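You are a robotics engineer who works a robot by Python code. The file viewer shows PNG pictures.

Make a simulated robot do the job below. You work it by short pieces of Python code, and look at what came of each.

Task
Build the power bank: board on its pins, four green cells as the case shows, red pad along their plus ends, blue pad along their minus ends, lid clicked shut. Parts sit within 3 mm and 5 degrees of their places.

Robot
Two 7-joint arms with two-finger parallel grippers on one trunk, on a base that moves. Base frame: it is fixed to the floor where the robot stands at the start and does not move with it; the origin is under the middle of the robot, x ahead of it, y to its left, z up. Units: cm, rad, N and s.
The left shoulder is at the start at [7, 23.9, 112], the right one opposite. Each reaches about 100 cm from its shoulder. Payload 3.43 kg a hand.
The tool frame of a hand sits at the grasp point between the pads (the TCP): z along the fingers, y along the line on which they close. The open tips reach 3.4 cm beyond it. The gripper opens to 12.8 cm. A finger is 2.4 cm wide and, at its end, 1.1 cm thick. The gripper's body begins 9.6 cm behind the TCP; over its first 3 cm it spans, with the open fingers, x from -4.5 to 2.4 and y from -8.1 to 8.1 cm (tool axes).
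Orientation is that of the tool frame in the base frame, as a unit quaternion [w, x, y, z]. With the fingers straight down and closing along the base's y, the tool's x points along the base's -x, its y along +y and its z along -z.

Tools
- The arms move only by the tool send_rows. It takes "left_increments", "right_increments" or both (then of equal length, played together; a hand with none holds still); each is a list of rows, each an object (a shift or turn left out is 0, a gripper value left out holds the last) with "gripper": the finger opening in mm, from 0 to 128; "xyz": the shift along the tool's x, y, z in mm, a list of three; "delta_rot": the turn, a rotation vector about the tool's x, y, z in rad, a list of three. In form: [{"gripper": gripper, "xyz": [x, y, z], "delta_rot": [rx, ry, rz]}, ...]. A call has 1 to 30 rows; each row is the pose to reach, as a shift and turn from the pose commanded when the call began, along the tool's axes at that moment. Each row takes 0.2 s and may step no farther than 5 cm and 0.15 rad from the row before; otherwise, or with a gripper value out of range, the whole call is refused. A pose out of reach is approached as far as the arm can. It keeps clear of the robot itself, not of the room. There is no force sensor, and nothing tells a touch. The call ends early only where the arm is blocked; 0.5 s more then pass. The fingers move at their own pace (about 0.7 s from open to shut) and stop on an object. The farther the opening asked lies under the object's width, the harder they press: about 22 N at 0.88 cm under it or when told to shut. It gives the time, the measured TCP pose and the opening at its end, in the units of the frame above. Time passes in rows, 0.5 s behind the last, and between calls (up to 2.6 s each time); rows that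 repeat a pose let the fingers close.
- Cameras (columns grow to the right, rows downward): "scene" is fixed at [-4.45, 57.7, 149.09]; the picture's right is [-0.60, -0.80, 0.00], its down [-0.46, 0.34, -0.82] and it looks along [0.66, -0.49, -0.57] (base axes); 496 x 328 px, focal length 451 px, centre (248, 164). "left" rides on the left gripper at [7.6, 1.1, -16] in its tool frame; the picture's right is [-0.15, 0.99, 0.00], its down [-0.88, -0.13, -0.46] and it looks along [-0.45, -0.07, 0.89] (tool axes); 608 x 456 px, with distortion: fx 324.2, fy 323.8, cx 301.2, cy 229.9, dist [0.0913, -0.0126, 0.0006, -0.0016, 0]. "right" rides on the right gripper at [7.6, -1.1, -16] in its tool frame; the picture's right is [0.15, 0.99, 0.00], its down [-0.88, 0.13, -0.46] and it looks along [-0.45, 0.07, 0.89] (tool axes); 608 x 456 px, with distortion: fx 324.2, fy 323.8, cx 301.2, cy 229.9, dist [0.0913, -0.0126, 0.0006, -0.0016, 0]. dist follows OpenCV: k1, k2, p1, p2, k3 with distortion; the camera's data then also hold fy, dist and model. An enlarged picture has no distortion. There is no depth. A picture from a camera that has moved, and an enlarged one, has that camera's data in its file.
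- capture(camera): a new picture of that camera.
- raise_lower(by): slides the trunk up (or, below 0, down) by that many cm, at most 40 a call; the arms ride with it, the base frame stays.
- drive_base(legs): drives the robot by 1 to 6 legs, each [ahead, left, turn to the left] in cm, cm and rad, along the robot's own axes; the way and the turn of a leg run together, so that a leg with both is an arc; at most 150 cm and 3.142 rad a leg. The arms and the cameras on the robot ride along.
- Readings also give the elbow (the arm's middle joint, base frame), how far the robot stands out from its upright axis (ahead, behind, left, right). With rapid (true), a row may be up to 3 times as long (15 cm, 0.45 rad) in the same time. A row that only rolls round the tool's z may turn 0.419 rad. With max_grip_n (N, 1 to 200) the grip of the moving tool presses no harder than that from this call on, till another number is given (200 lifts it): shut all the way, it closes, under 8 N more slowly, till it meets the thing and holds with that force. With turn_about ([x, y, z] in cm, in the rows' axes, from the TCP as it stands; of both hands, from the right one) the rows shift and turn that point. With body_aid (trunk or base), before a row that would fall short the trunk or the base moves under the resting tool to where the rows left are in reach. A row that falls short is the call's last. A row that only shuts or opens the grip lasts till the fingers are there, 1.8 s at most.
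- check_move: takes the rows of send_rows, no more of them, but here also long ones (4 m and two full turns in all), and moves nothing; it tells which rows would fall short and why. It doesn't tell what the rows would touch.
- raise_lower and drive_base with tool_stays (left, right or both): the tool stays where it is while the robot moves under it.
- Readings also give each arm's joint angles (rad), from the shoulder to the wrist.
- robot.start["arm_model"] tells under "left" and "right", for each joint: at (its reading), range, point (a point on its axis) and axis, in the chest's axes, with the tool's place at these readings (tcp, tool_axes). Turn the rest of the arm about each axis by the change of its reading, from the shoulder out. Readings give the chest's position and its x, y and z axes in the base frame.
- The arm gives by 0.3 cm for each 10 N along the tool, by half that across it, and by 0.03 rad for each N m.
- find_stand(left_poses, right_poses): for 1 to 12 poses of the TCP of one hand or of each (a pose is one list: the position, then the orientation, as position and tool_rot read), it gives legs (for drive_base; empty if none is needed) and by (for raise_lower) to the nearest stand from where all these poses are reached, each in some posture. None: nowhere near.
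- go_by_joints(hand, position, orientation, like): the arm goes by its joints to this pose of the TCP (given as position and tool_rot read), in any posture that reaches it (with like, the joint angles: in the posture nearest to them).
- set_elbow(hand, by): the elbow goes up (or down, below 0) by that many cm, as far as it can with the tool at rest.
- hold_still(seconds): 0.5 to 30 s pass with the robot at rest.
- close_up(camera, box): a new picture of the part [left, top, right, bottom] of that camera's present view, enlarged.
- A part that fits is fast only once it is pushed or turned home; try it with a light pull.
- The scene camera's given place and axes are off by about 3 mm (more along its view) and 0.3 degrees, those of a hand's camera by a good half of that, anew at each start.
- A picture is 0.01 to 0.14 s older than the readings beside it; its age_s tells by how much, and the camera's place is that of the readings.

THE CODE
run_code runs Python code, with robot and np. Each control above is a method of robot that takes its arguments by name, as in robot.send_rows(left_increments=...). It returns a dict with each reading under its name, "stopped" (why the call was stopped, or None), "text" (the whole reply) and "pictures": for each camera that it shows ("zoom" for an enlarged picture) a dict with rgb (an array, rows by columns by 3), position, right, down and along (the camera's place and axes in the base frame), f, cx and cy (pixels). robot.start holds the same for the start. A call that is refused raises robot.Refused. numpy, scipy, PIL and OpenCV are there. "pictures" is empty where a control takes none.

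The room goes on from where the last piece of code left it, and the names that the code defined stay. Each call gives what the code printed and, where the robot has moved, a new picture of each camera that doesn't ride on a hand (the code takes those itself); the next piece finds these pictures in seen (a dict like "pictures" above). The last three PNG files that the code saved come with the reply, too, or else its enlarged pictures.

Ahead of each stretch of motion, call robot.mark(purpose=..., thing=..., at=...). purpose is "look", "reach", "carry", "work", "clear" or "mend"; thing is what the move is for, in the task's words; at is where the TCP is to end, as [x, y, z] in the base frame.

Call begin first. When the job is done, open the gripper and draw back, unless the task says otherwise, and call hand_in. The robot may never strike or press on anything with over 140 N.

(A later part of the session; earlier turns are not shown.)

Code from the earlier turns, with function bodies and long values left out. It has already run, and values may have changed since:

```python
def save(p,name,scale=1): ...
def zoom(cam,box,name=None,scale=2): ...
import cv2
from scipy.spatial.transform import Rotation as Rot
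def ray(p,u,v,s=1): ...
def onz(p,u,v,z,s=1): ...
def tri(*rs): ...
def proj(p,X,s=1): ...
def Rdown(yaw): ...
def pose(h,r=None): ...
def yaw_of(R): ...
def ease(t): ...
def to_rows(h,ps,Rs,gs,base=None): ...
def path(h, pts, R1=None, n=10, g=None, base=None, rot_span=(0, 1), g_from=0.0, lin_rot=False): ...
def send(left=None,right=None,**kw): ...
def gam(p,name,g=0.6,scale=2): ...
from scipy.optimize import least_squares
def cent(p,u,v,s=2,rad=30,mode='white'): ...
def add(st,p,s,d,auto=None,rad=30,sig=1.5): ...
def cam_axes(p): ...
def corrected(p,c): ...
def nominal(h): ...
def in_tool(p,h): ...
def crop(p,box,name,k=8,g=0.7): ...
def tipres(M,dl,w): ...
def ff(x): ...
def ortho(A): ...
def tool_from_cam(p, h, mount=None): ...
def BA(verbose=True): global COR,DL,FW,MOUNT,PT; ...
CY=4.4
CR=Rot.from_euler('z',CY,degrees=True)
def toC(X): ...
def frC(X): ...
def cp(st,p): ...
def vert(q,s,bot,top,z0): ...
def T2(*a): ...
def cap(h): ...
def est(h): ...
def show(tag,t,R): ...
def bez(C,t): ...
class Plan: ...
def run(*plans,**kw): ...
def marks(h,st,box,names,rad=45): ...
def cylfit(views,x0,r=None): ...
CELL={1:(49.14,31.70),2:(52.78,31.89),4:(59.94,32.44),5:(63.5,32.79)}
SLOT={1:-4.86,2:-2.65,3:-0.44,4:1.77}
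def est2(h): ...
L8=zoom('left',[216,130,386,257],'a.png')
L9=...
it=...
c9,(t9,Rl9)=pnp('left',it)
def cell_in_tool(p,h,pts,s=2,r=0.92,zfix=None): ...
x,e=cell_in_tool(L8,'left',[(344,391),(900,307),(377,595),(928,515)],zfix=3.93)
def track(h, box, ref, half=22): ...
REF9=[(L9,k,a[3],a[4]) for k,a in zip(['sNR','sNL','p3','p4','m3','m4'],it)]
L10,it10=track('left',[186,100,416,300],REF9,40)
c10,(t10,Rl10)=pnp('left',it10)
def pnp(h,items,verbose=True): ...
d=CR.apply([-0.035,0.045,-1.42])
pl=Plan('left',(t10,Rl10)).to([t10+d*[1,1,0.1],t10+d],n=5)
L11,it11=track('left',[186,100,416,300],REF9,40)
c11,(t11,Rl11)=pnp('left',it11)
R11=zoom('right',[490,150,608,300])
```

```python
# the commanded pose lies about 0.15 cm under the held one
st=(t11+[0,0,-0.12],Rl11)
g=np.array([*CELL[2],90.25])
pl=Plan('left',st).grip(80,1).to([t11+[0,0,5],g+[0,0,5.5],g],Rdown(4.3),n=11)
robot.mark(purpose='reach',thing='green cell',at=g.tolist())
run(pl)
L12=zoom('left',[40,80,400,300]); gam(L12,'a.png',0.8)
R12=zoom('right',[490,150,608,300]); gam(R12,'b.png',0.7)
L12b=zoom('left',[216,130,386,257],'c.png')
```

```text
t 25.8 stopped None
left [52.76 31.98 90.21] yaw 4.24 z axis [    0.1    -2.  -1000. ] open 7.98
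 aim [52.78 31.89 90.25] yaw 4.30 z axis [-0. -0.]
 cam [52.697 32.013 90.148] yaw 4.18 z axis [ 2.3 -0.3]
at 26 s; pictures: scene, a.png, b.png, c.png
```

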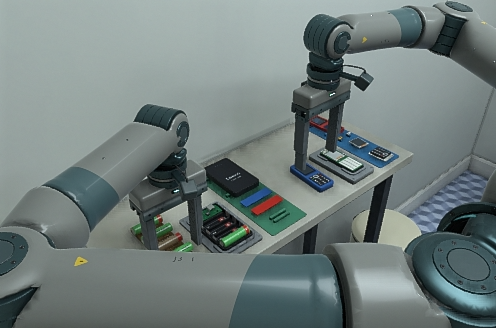

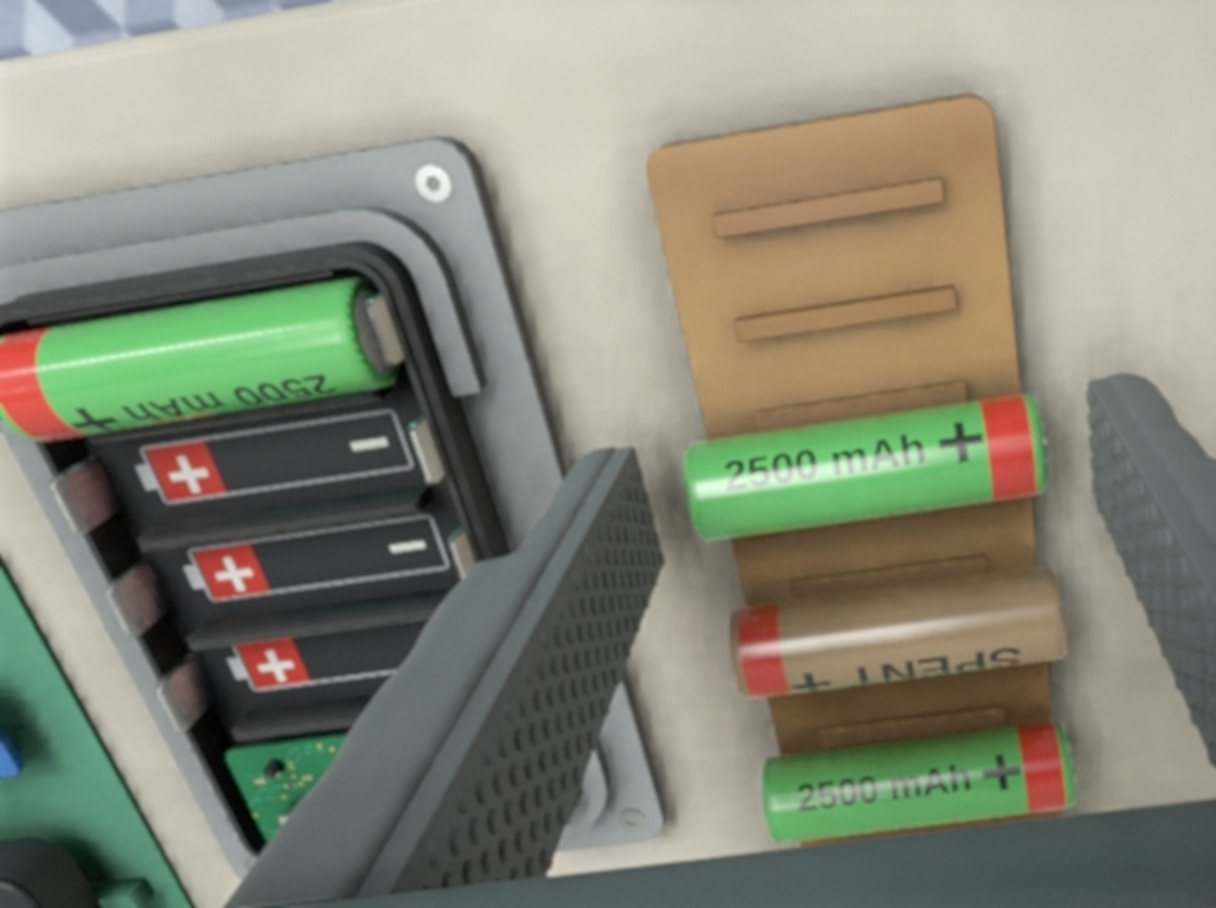

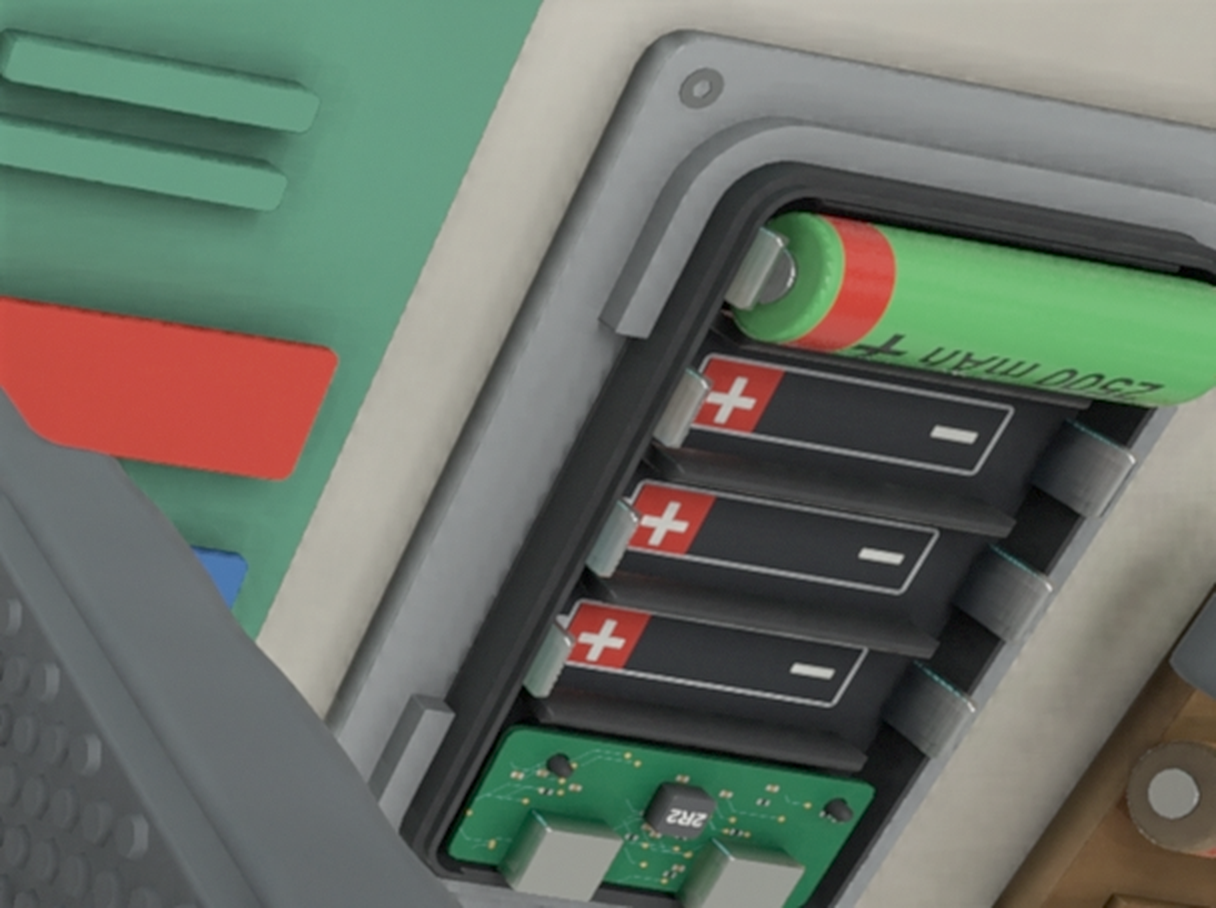

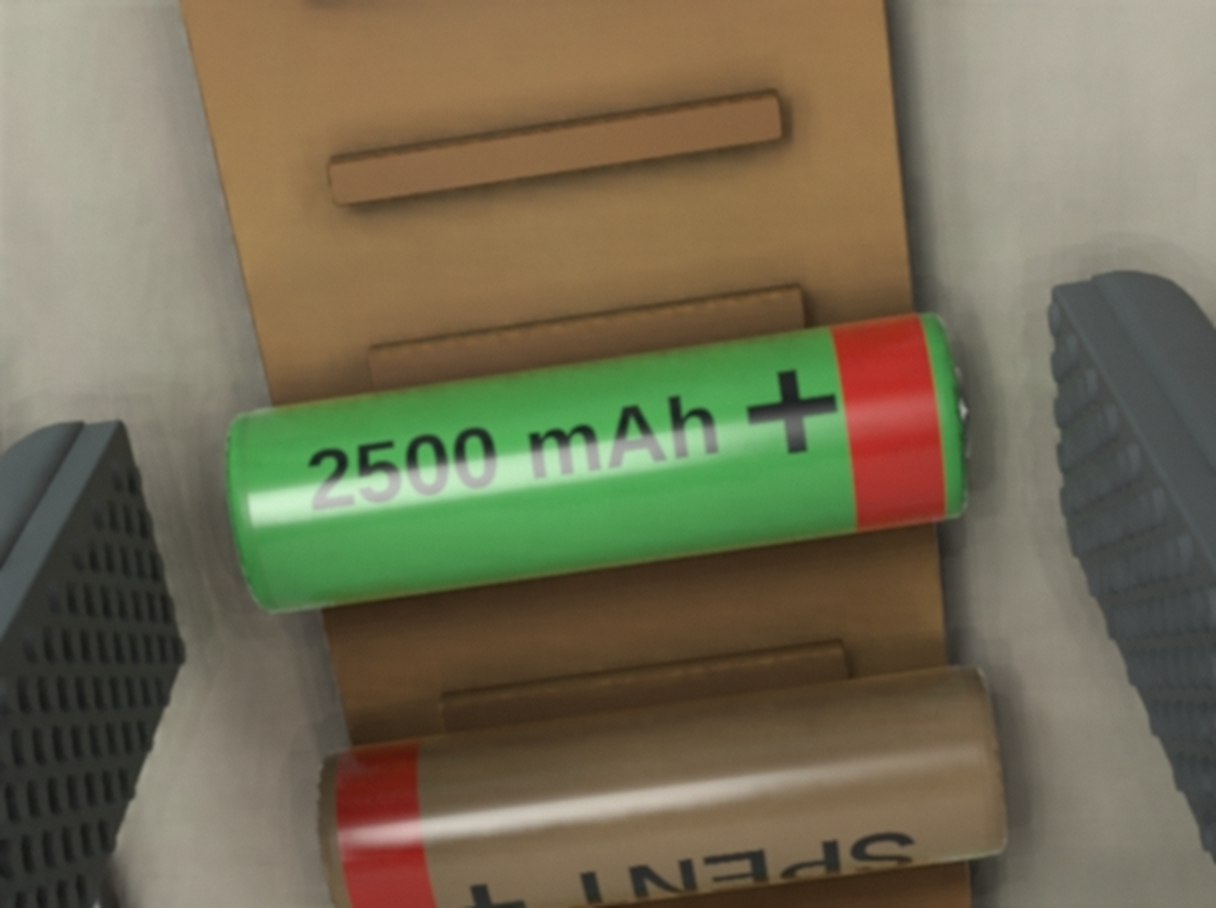

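```python
def onplaneC(q,u,v,axis,val,s=2):
    o,d=ray(q,u,v,s); o=toC(o); d=CR.inv().apply(d); return o+d*(val-o[axis])/d[axis]
def W(p,d,rad=30): return [(p,2,PT[k],*cent(p,u,v,2,rad)) for k,(u,v) in d.items()]
itr=W(R12,dict(p2=(731,400),p3=(664,522),p4=(601,638),m2=(954,434),m3=(880,556),m4=(813,671)),36)+[(R12,2,PT['sNR'],701,88)]
cr,_=pnp('right',itr); qr=corrected(R12,cr)
print('nub',onplaneC(qr,765,270,1,-3.25))
it=W(L12,dict(p2=(186,472),p3=(233,572),p4=(273,665),m2=(369,444),m3=(408,547)),32)+[(L12,2,PT['sNL'],433,183),(L12,2,PT['sFL'],631,818),(L12,2,PT['g2'],961,442),(L12,2,PT['g4'],1001,773)]
c12,(t12,Rl12)=pnp('left',it); show('tool',t12,Rl12)
print('minus face',onplaneC(corrected(L12,c12),378,335,1,3.25))
def trap(t,a=0.2):
    v=1/(1-a)
    return 0.5*v*t*t/a if t<a else (1-0.5*v*(1-t)**2/a if t>1-a else v*(t-a/2))
def flip_plan(st,tgt,sign,yaw):
    p0,R0=st; pl=Plan('left',st)
    Rt=Rdown(yaw); Rz=Rot.from_euler('z',sign*np.pi); fix=(Rt*(Rz*R0).inv()).as_rotvec()
    n=28; C=[p0,p0+[0,0,7],p0+[0,0,5],tgt+[0,0,3.5],tgt+[0,0,5],tgt]
    for i in range(1,n+1):
        u=trap(np.clip((i-2)/(n-3),0,1),0.14)
        pl.L.append((bez(C,trap(i/n,0.06)),Rot.from_rotvec(fix*u)*Rot.from_euler('z',sign*np.pi*u)*R0,None))
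    pl.p,pl.R=pl.L[-1][:2]; return pl
tgt=frC([SLOT[2],0,92.1])
pl=flip_plan((t12,Rl12),tgt,-1,CY-180); print(pl.steps())
for p,R,_ in pl.L: print(p,round(yaw_of(R)))
print(robot.check_move(left_increments=pl.rows())['text'])
```

```text
pnp d [-0.094 -0.083  0.062] [-0.022  0.023 -0.096] res [ 0.4  0.1  0.3  0.   0.  -0.1  0.1  0.3  0.   0.  -0.1 -0.3 -1.1 -0.1]
nub [-4.942 -3.25  86.685]
pnp d [-0.043  0.04   0.06 ] [-0.054 -0.003 -0.045] res [ 0.  -0.2  0.   0.1  0.3  0.2  0.4  0.1  0.4  0.1 -0.3 -0.8 -0.5  2.3 -0.3  0.4 -0.1 -1.2]
tool [52.772 31.963 90.12 ] yaw 4.22 z axis [ 3.2 -0.8]
minus face [-4.865  3.25  86.625]
(28, np.float64(0.9929326963649512), 0.14597595450027567)
[52.772 31.963 90.505] 4
[52.772 31.954 91.498] 4
[52.769 31.908 92.447] 3
[52.762 31.8   93.211] -1
[52.751 31.614 93.818] -7
[52.734 31.339 94.294] -15
[52.711 30.97  94.664] -23
[52.682 30.507 94.948] -31
[52.648 29.956 95.164] -40
[52.609 29.326 95.325] -48
[52.566 28.627 95.446] -56
[52.519 27.876 95.534] -65
[52.47  27.088 95.598] -73
[52.421 26.282 95.641] -82
[52.371 25.476 95.667] -90
[52.322 24.688 95.673] -98
[52.275 23.937 95.659] -107
[52.232 23.238 95.618] -115
[52.193 22.608 95.544] -123
[52.159 22.057 95.428] -132
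[52.13  21.594 95.259] -140
[52.108 21.225 95.023] -148
[52.091 20.95  94.705] -157
[52.079 20.764 94.288] -165
[52.072 20.656 93.754] -171
[52.07  20.61  93.082] -174
[52.069 20.601 92.374] -176
[52.069 20.601 92.1  ] -176
every row is in reach
at 26 s; pictures: scene
```

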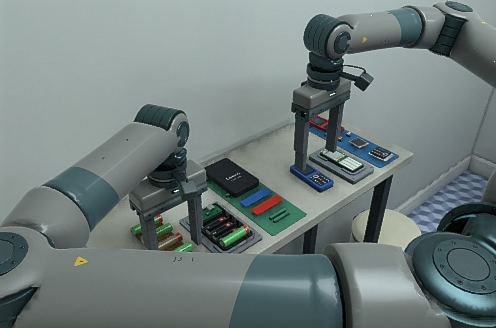

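```python
S12=zoom('scene',[190,205,273,260]); gam(S12,'a.png',0.6)
L12c=zoom('left',[95,125,196,201]); gam(L12c,'b.png',0.55)
R12c=zoom('right',[520,160,608,226]); gam(R12c,'c.png',0.55)
```

```text
at 26 s; pictures: a.png, b.png, c.png
```

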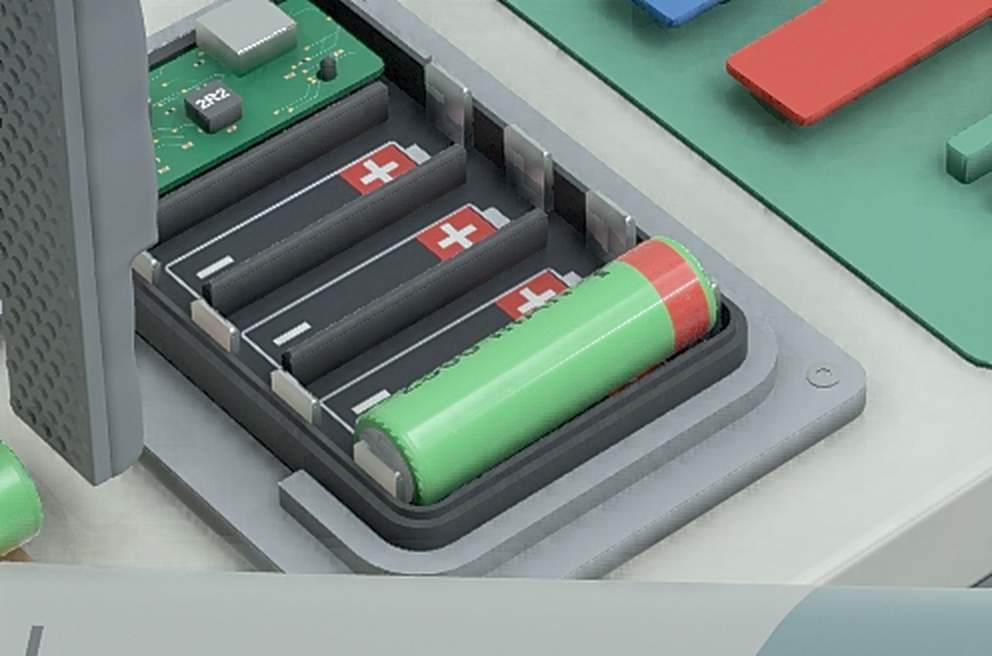

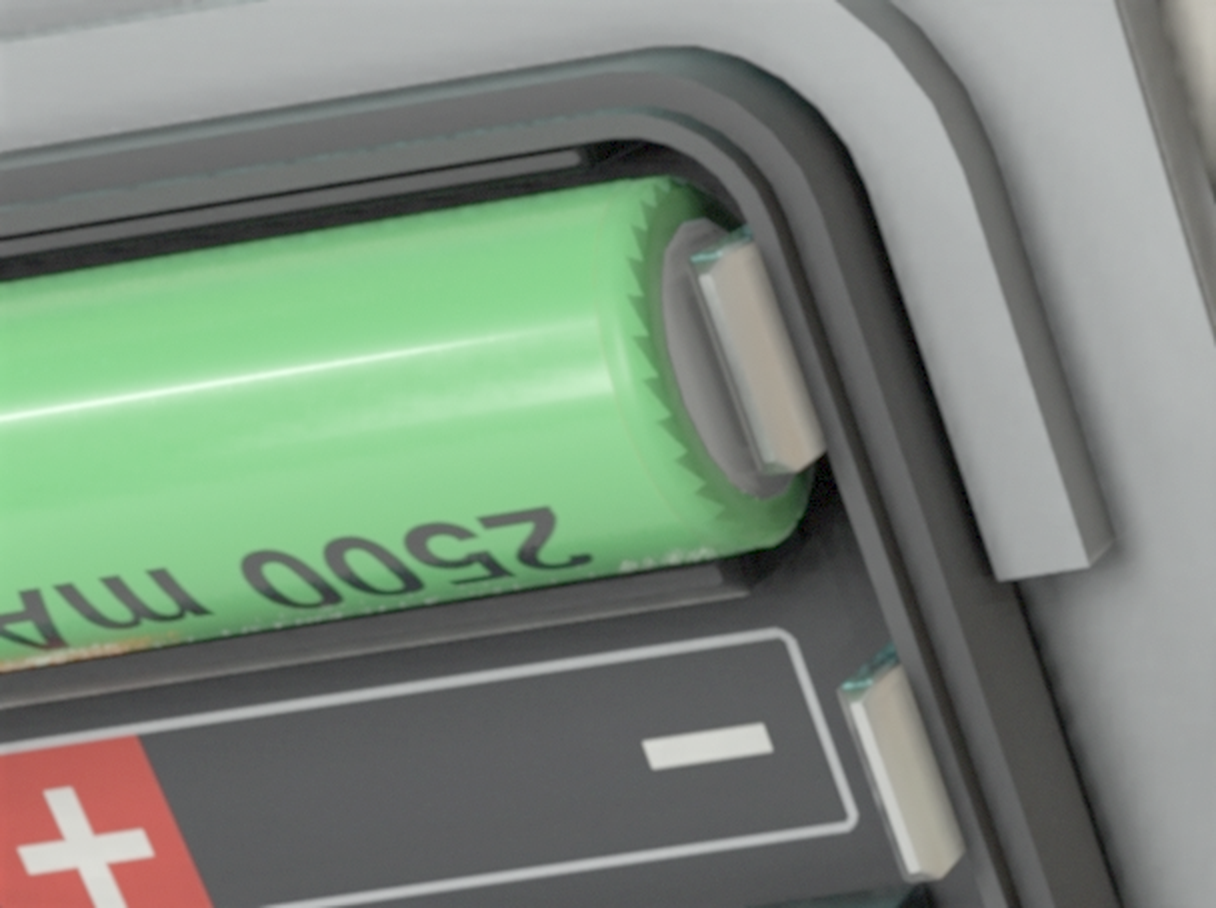

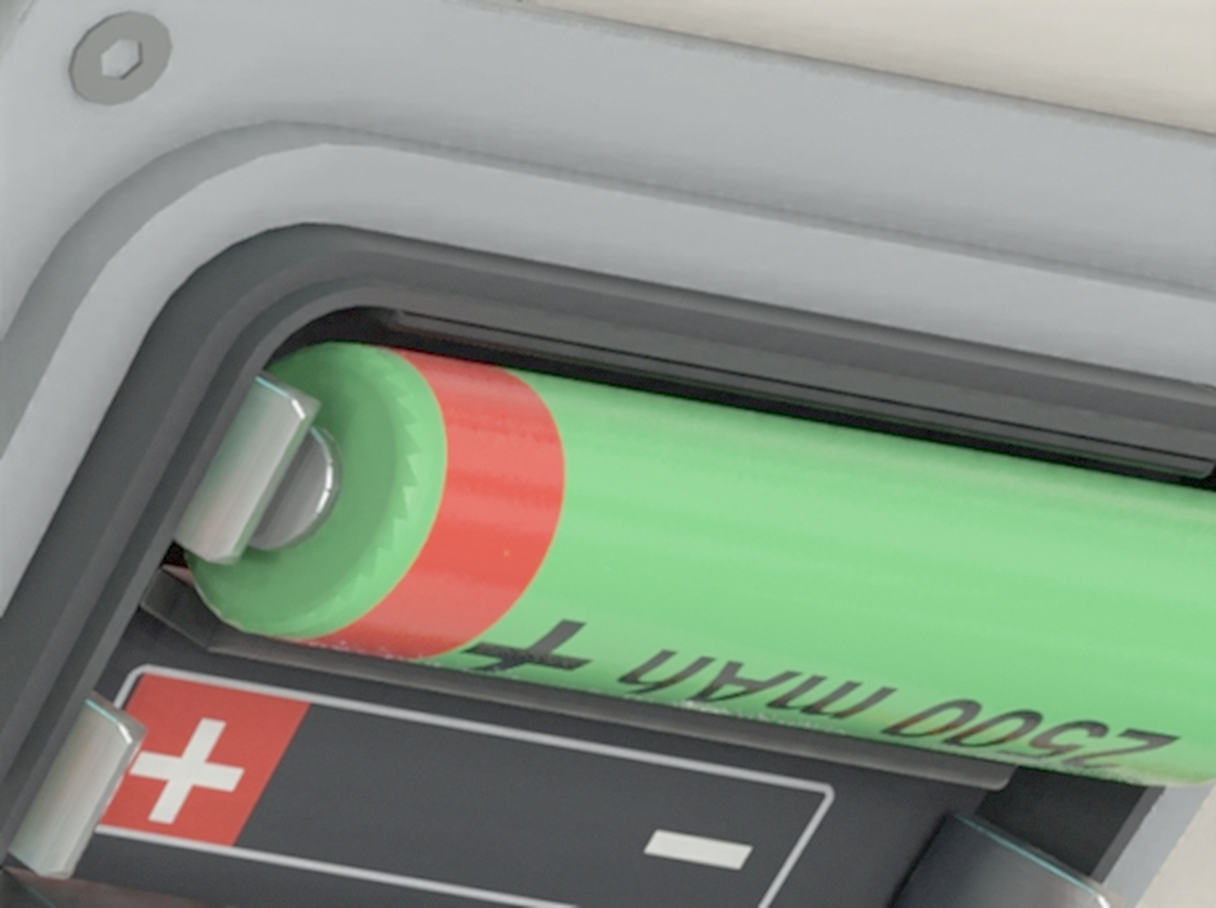

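```python
def cylC(views,r=None):
    def f(x):
        a=frC([x[0],0,x[1]]); d=CR.apply([x[2],1,x[3]]); d/=np.linalg.norm(d); out=[]
        for q,s,pts in views:
            for u,v in pts:
                o,e=ray(q,u,v,s); n=np.cross(e,d); n/=np.linalg.norm(n); out.append(abs((o-a)@n)-(r or x[4]))
        return out
    s=least_squares(f,[-4.86,86.55,0,0,.92]); return s.x,s.fun
ql=corrected(L12c,c12); qr=corrected(R12c,cr); qs=cp('S',S12)
print(cylC([(ql,2,[(10,279),(600,184),(20,667),(740,552)]),(qr,2,[(400,350),(1200,488),(320,641),(1150,785)]),(qs,2,[(368,412),(617,261)])]))
print('nub',onplaneC(qr,277,483,1,-3.25),onplaneC(qr,277,483,1,-3.2),'minus',onplaneC(ql,735,359,1,3.25),onplaneC(ql,735,359,1,3.3))
print(tri(ray(ql,735,359,2),ray(qs,385,465,2))[0],toC(tri(ray(ql,735,359,2),ray(qs,385,465,2))[0]))
for z in (86.49,86.65):
    th=np.linspace(0,2*np.pi,200); 
    for nm,q,p,y,rr in (('a',qs,S12,3.25,0.66),('b',ql,L12c,3.25,0.66),('c',qr,R12c,-3.25,0.38)):
        im=cv2.imread(nm+'.png'); pts=proj(q,frC(np.c_[-4.88+rr*np.cos(th),np.full(200,y),z+rr*np.sin(th)]),2)
        for u,v in pts: cv2.circle(im,(int(u),int(v)),0,(0,0,255) if z<86.5 else (255,0,0),1)
        cv2.imwrite(nm+'.png',im)
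```

```text
(array([-4.919, 86.69 , -0.002, -0.02 ,  0.931]), array([ 0.003, -0.004,  0.009,  0.004, -0.01 ,  0.011, -0.016,  0.001, -0.   ,  0.002]))
nub [-4.927 -3.25  86.817] [-4.912 -3.2   86.754] minus [-4.923  3.25  86.612] [-4.943  3.3   86.718]
[49.525 23.715 86.735] [-4.947  3.3   86.735]
at 26 s; pictures: a.png, b.png, c.png
```

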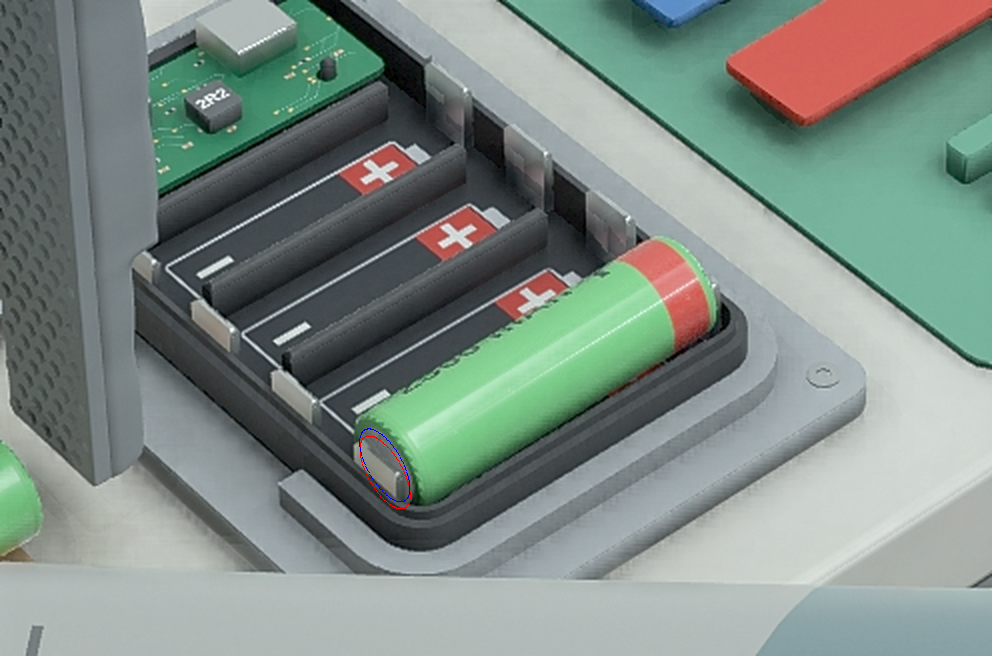

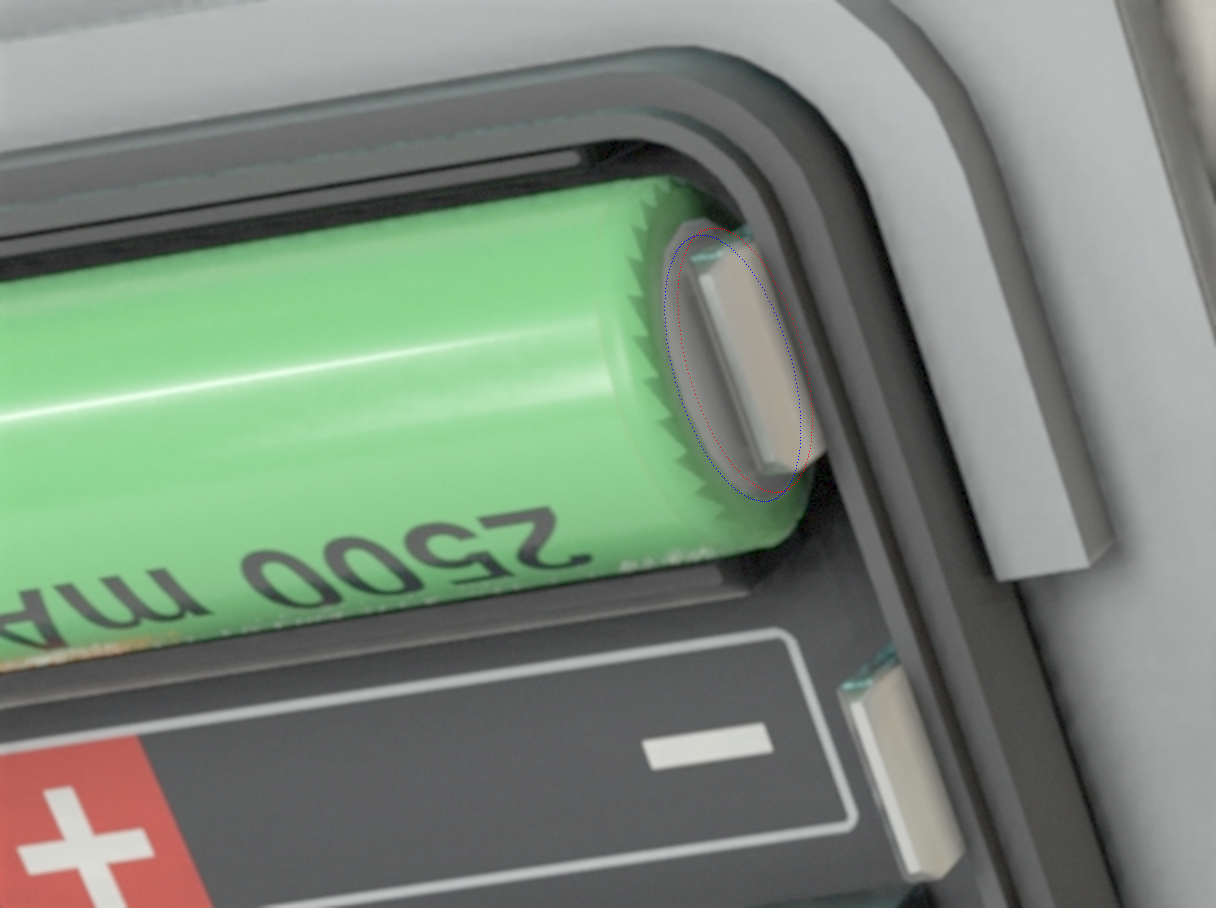

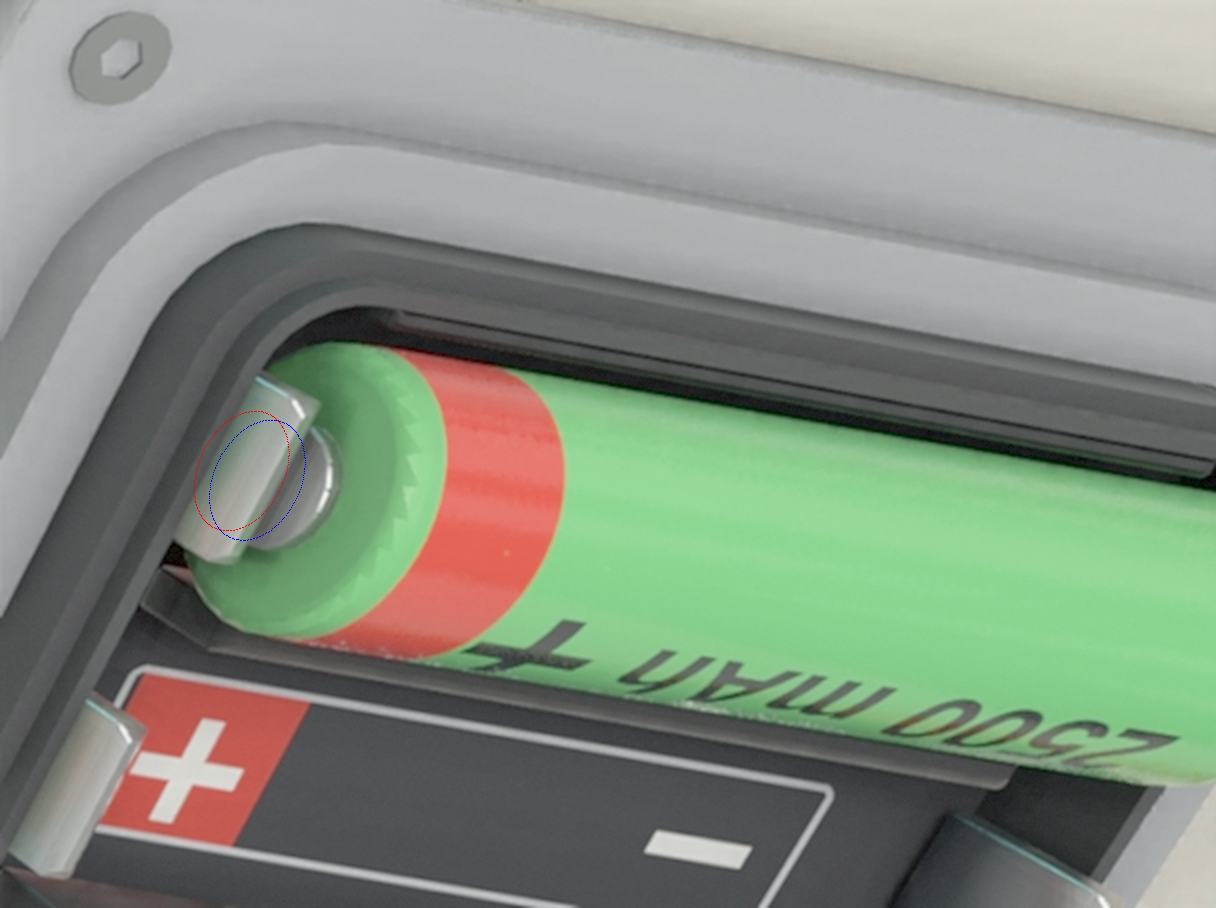

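```python
SLOT={1:-4.90,2:-2.68,3:-0.46,4:1.76}
g=t12+[0,-0.03,0.22]
pl=Plan('left',(t12,Rl12)).to(g,n=1).grip(54,1)
robot.mark(purpose='reach',thing='green cell',at=g.tolist())
r=run(pl)
L13=zoom('left',[40,80,400,300])
ref=[(L12,k,a[3],a[4]) for k,a in zip(['p2','p3','p4','m2','m3','sNL','sFL'],it)]
L13,it13=track('left',[40,80,400,300],ref,36)
c13,(t13,Rl13)=pnp('left',it13); show('tool',t13,Rl13)
L13b=zoom('left',[216,130,386,257],'a.png')
if 6.1<r['left_opening']<6.6:
    tgt=frC([SLOT[2],0,92.1])
    pl=flip_plan((t13,Rl13),tgt,-1,CY-180)
    robot.mark(purpose='carry',thing='green cell',at=tgt.tolist())
    run(pl)
    L14=zoom('left',[166,60,436,300]); gam(L14,'b.png',0.7)
    R14=zoom('right',[490,150,608,300]); gam(R14,'c.png',0.7)
```

```text
t 26.6 stopped None
left [52.76 31.91 90.44] yaw 4.24 z axis [   -6.1     1.8 -1000. ] open 6.4
 aim [52.772 31.933 90.34 ] yaw 4.22 z axis [ 3.2 -0.8]
 cam [52.681 31.92  90.281] yaw 4.27 z axis [-6.2  2.5]
pnp d [0.082 0.009 0.038] [-0.017  0.003  0.03 ] res [ 0.3 -0.2 -0.3  0.  -0.2  0.1  0.3  0.  -0.1 -0.   0.   0.1]
tool [52.718 32.001 90.254] yaw 4.25 z axis [-5.9  2.8]
t 32.5 stopped None
left [52.17 20.45 92.37] yaw -175.64 z axis [   -4.     -0.2 -1000. ] open 6.4
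 aim [52.039 20.599 92.1  ] yaw -175.60 z axis [-0.  0.]
 cam [52.111 20.481 92.317] yaw -175.43 z axis [-6.   1.2]
at 32 s; pictures: scene, a.png, b.png, c.png
```

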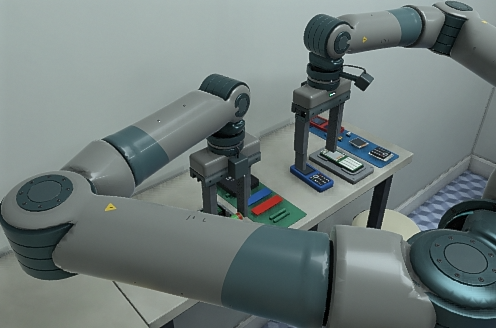

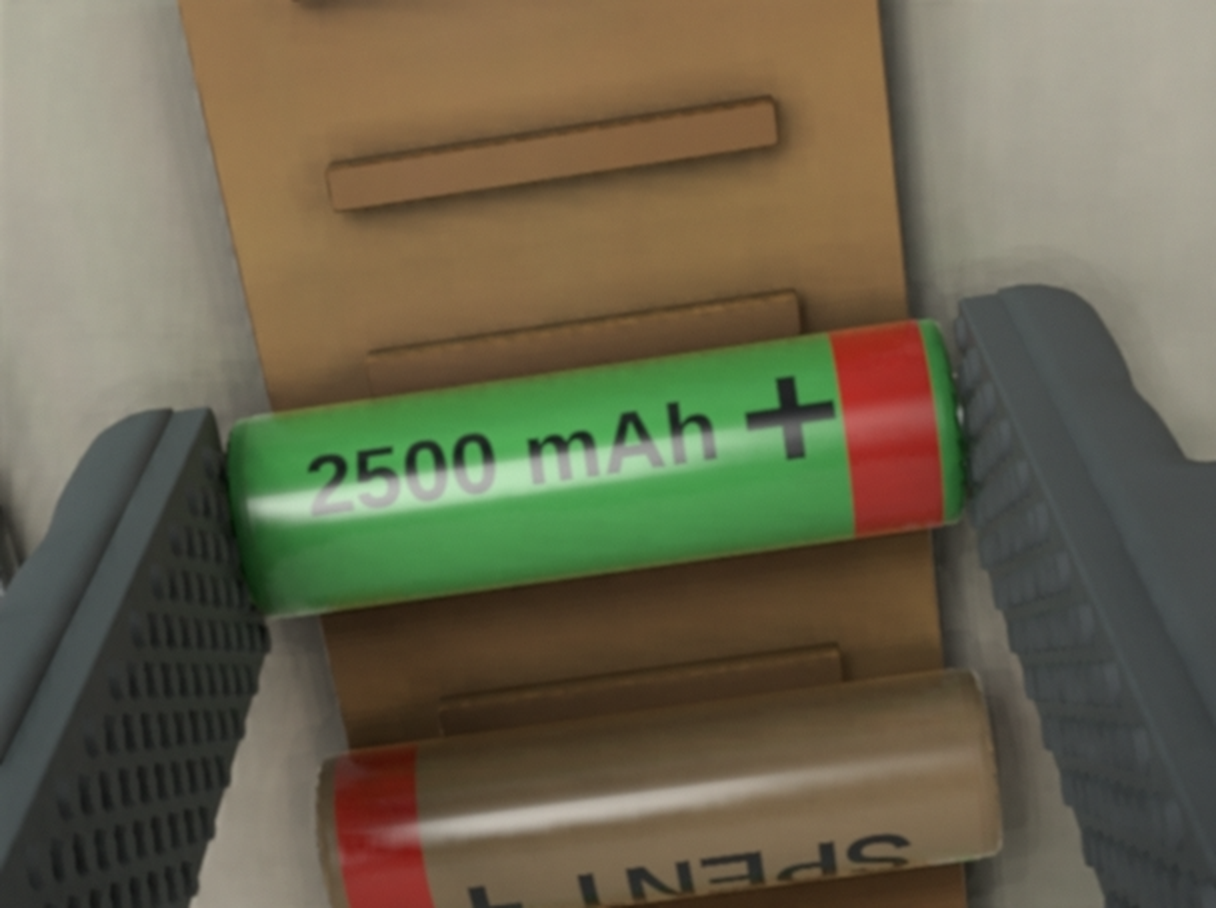

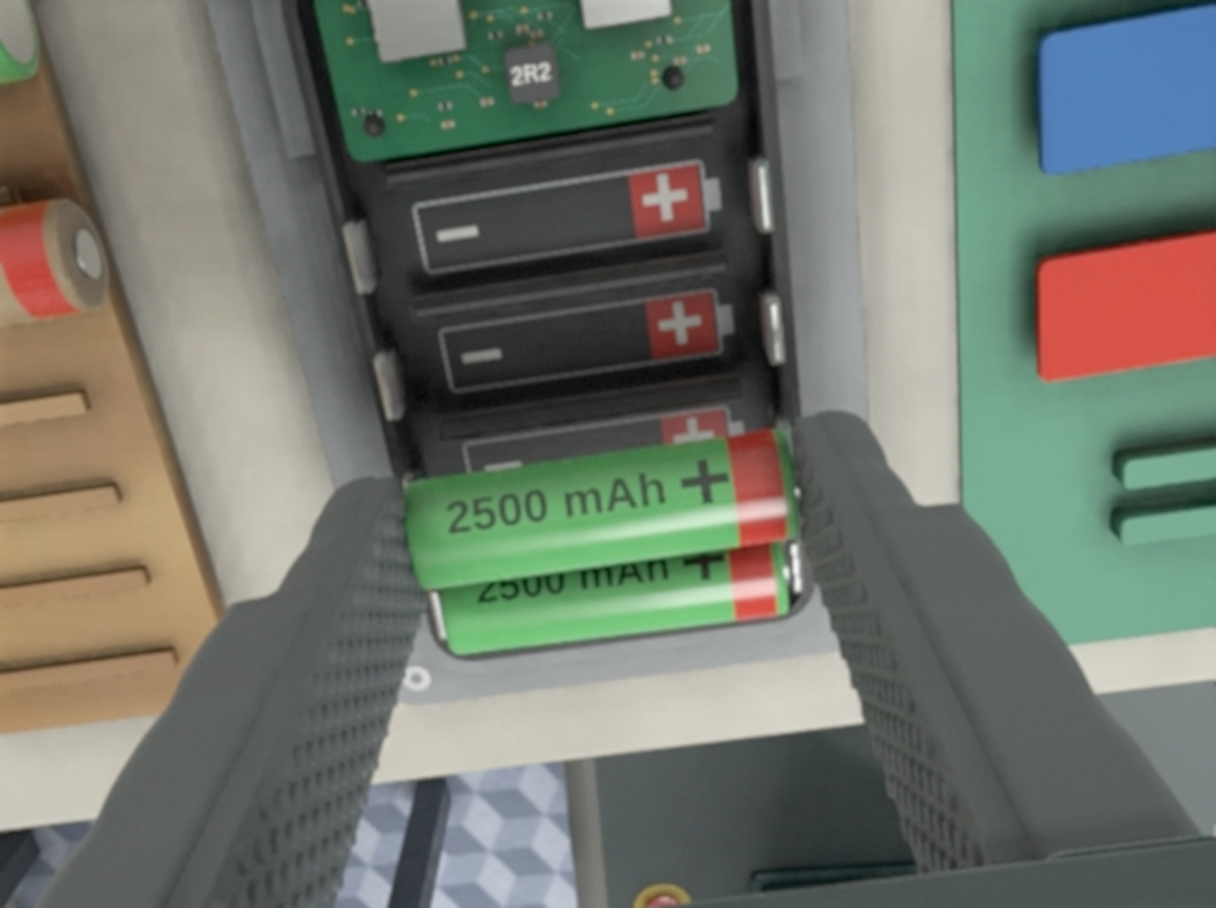

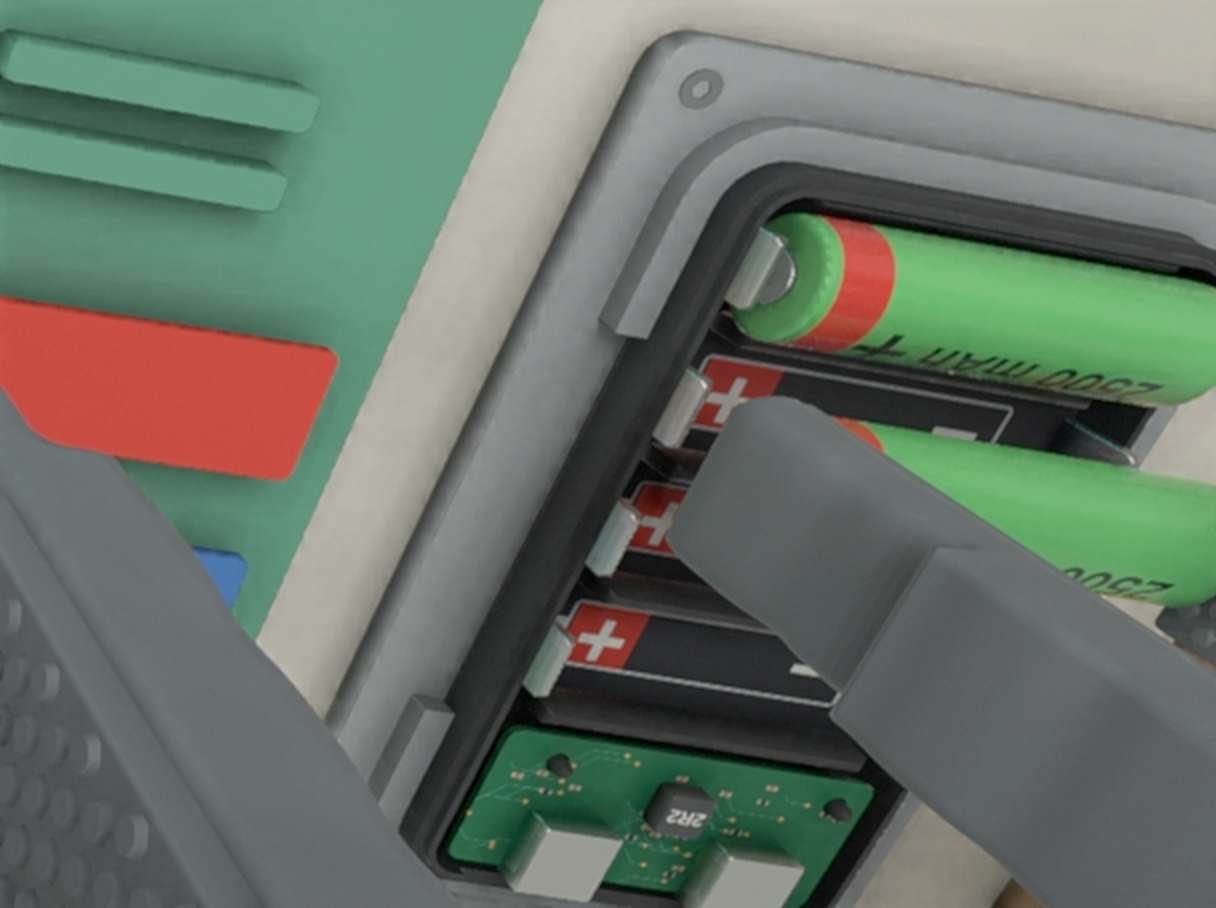

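```python
it=W(L14,dict(p4=(665,197),p3=(680,323),m4=(457,233),m3=(481,355)),32)+[(L14,2,PT['sNL'],416,679),(L14,2,PT['tipL'],373,125),(L14,2,PT['tipR'],673,77)]
REF14=[(L14,k,a[3],a[4]) for k,a in zip(['p4','p3','m4','m3','sNL','tipL','tipR'],it)]
c14,(t14,Rl14)=pnp('left',it); show('tool',t14,Rl14)
x2,e=cell_in_tool(L13b,'left',[(275,413),(830,334),(322,611),(856,538)],r=0.935,zfix=3.80); print(x2,e)
print('cell',toC(t14+Rl14.apply([x2[0],0,x2[1]])))
```

```text
pnp d [ 0.007 -0.059  0.109] [ 0.073 -0.027  0.011] res [-0.  -1.5 -0.  -0.  -1.  -1.3 -1.6 -0.2  0.5 -0.2  0.   1.6  3.6  1.5]
tool [52.134 20.48  92.183] yaw -175.45 z axis [-4.7  1.5]
[-0.084  3.816  0.   ] [-0.9 -1.  -0.9 -1.   0.5]
cell [-2.696 -0.118 88.368]
at 32 s; pictures: none, as the robot has not moved
```

```python
d=CR.apply([0.01,0.15,-1.70])
pl=Plan('left',(t14,Rl14)).to([t14+d*[1,1,0.0],t14+d*[1,1,0.2],t14+d],n=6)
robot.mark(purpose='carry',thing='green cell',at=(t14+d).tolist())
run(pl)
L15,it15=track('left',[166,60,436,300],REF14[:5],40); gam(L15,'a.png',0.7)
c15,(t15,Rl15)=pnp('left',it15); show('tool',t15,Rl15); print(len(it15),'cell',toC(t15+Rl15.apply([x2[0],0,x2[1]])))
R15=zoom('right',[520,160,608,260]); gam(R15,'b.png',0.6)
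L15b=zoom('left',[216,130,386,257],'c.png')
```

```text
t 33.9 stopped None
left [51.93 20.59 90.82] yaw -175.53 z axis [   -4.1     1.8 -1000. ] open 6.4
 aim [52.132 20.631 90.483] yaw -175.45 z axis [-4.7  1.5]
 cam [51.876 20.673 90.759] yaw -175.43 z axis [-5.   1.4]
pnp d [ 0.05  -0.22  -0.039] [ 0.002  0.073 -0.148] res [-0.9 -0.6 -0.6  0.5  0.6 -0.6 -0.2 -0.   1.8  0.8]
tool [52.085 20.587 90.693] yaw -175.26 z axis [-5.   1.4]
5 cell [-2.738 -0.009 86.878]
at 34 s; pictures: scene, a.png, b.png, c.png
```

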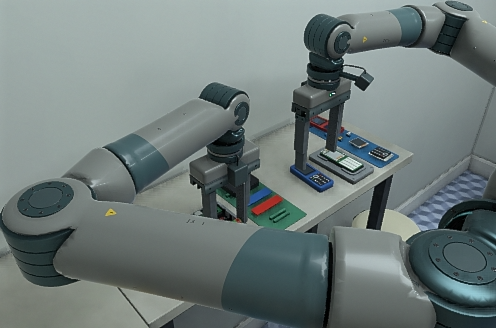

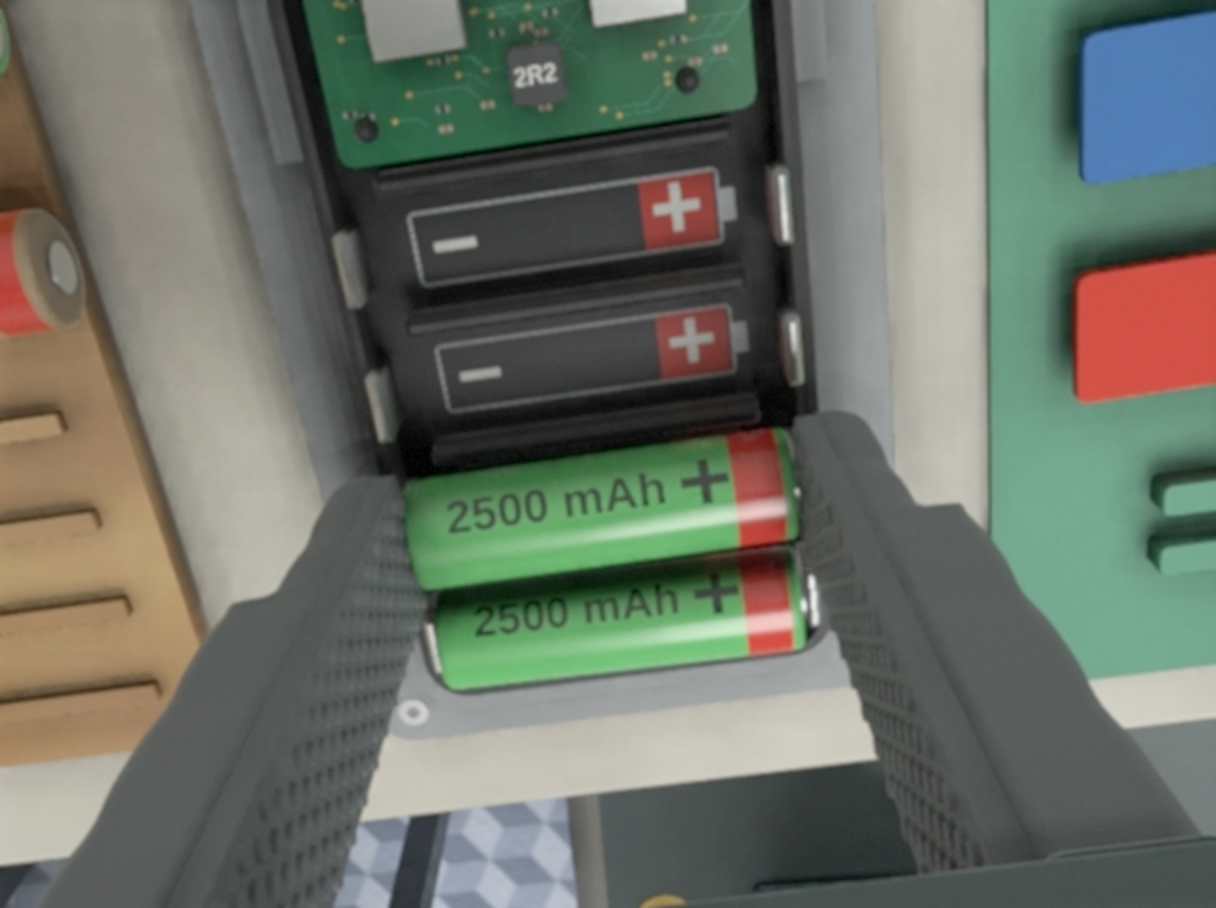

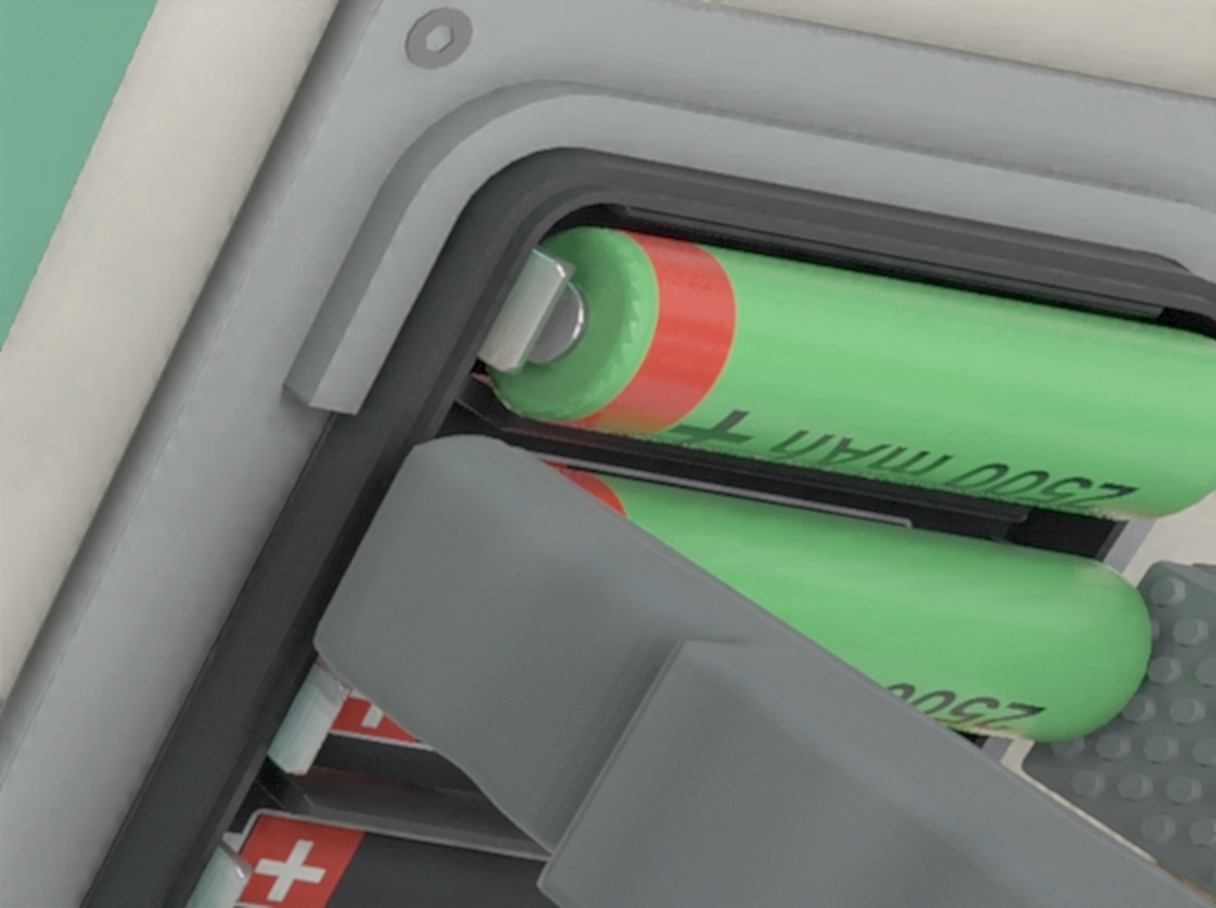

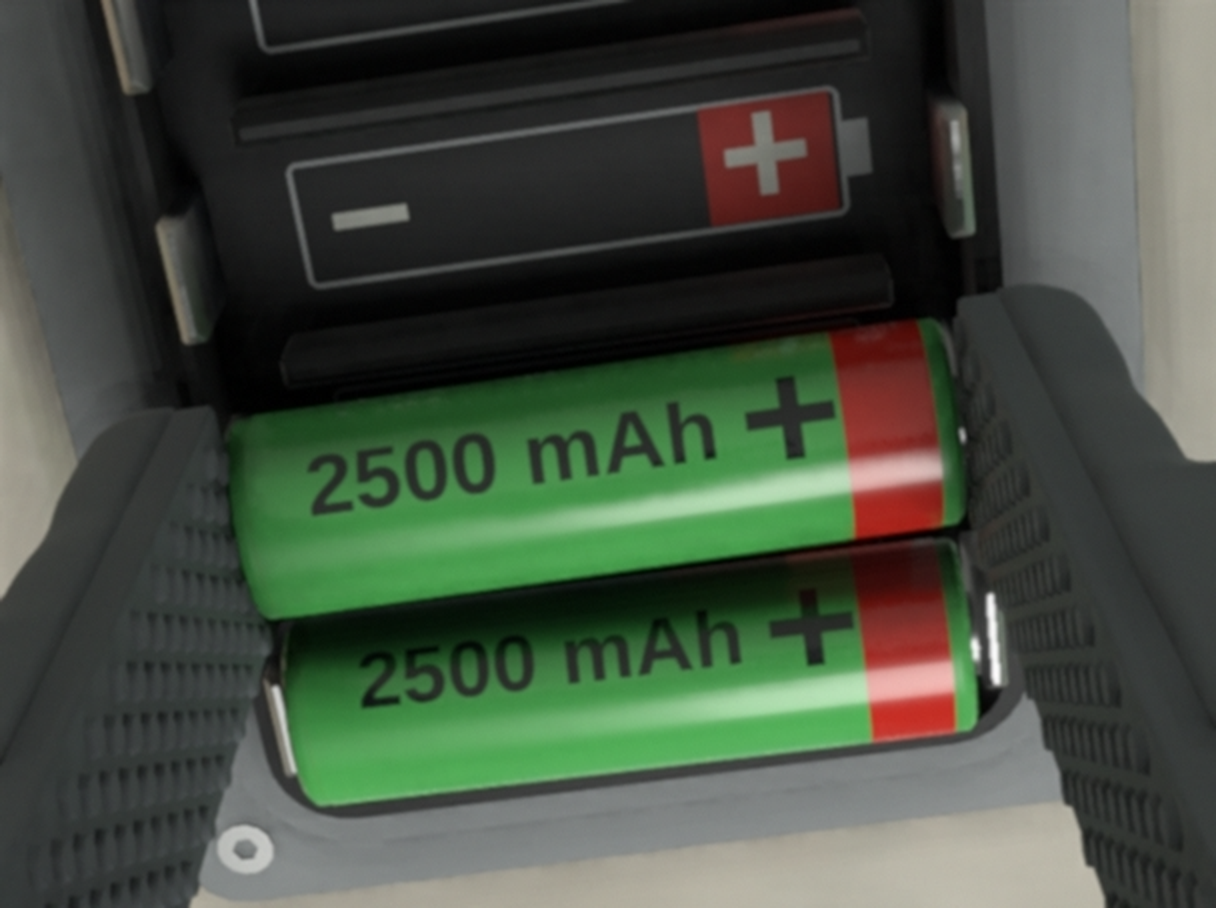

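```python
d=CR.apply([0.04,0,-0.7])
pl=Plan('left',(t15,Rl15)).to(t15+d,n=4)
robot.mark(purpose='work',thing='green cell',at=(t15+[0,0,-0.4]).tolist())
run(pl)
L16,it16=track('left',[166,60,436,300],REF14[:5],40); gam(L16,'a.png',0.7)
c16,(t16,Rl16)=pnp('left',it16); show('tool',t16,Rl16); print(len(it16),'cell',toC(t16+Rl16.apply([x2[0],0,x2[1]])))
R16=zoom('right',[520,160,608,260]); gam(R16,'b.png',0.6)
L16b=zoom('left',[216,130,386,257],'c.png')
```

```text
t 35.0 stopped None
left [51.96 20.59 90.59] yaw -175.53 z axis [   -2.     -0.1 -1000. ] open 6.4
 aim [52.125 20.59  89.993] yaw -175.26 z axis [-5.   1.4]
 cam [51.876 20.633 90.53 ] yaw -175.47 z axis [-2.6  1.6]
pnp d [ 0.02  -0.251  0.098] [-0.006  0.073 -0.198] res [-1.1 -0.3 -0.9  0.2  0.8 -0.5 -0.  -0.2  2.   1. ]
tool [52.049 20.58  90.329] yaw -175.26 z axis [-2.6  2.1]
5 cell [-2.764 -0.011 86.514]
at 35 s; pictures: scene, a.png, b.png, c.png
```

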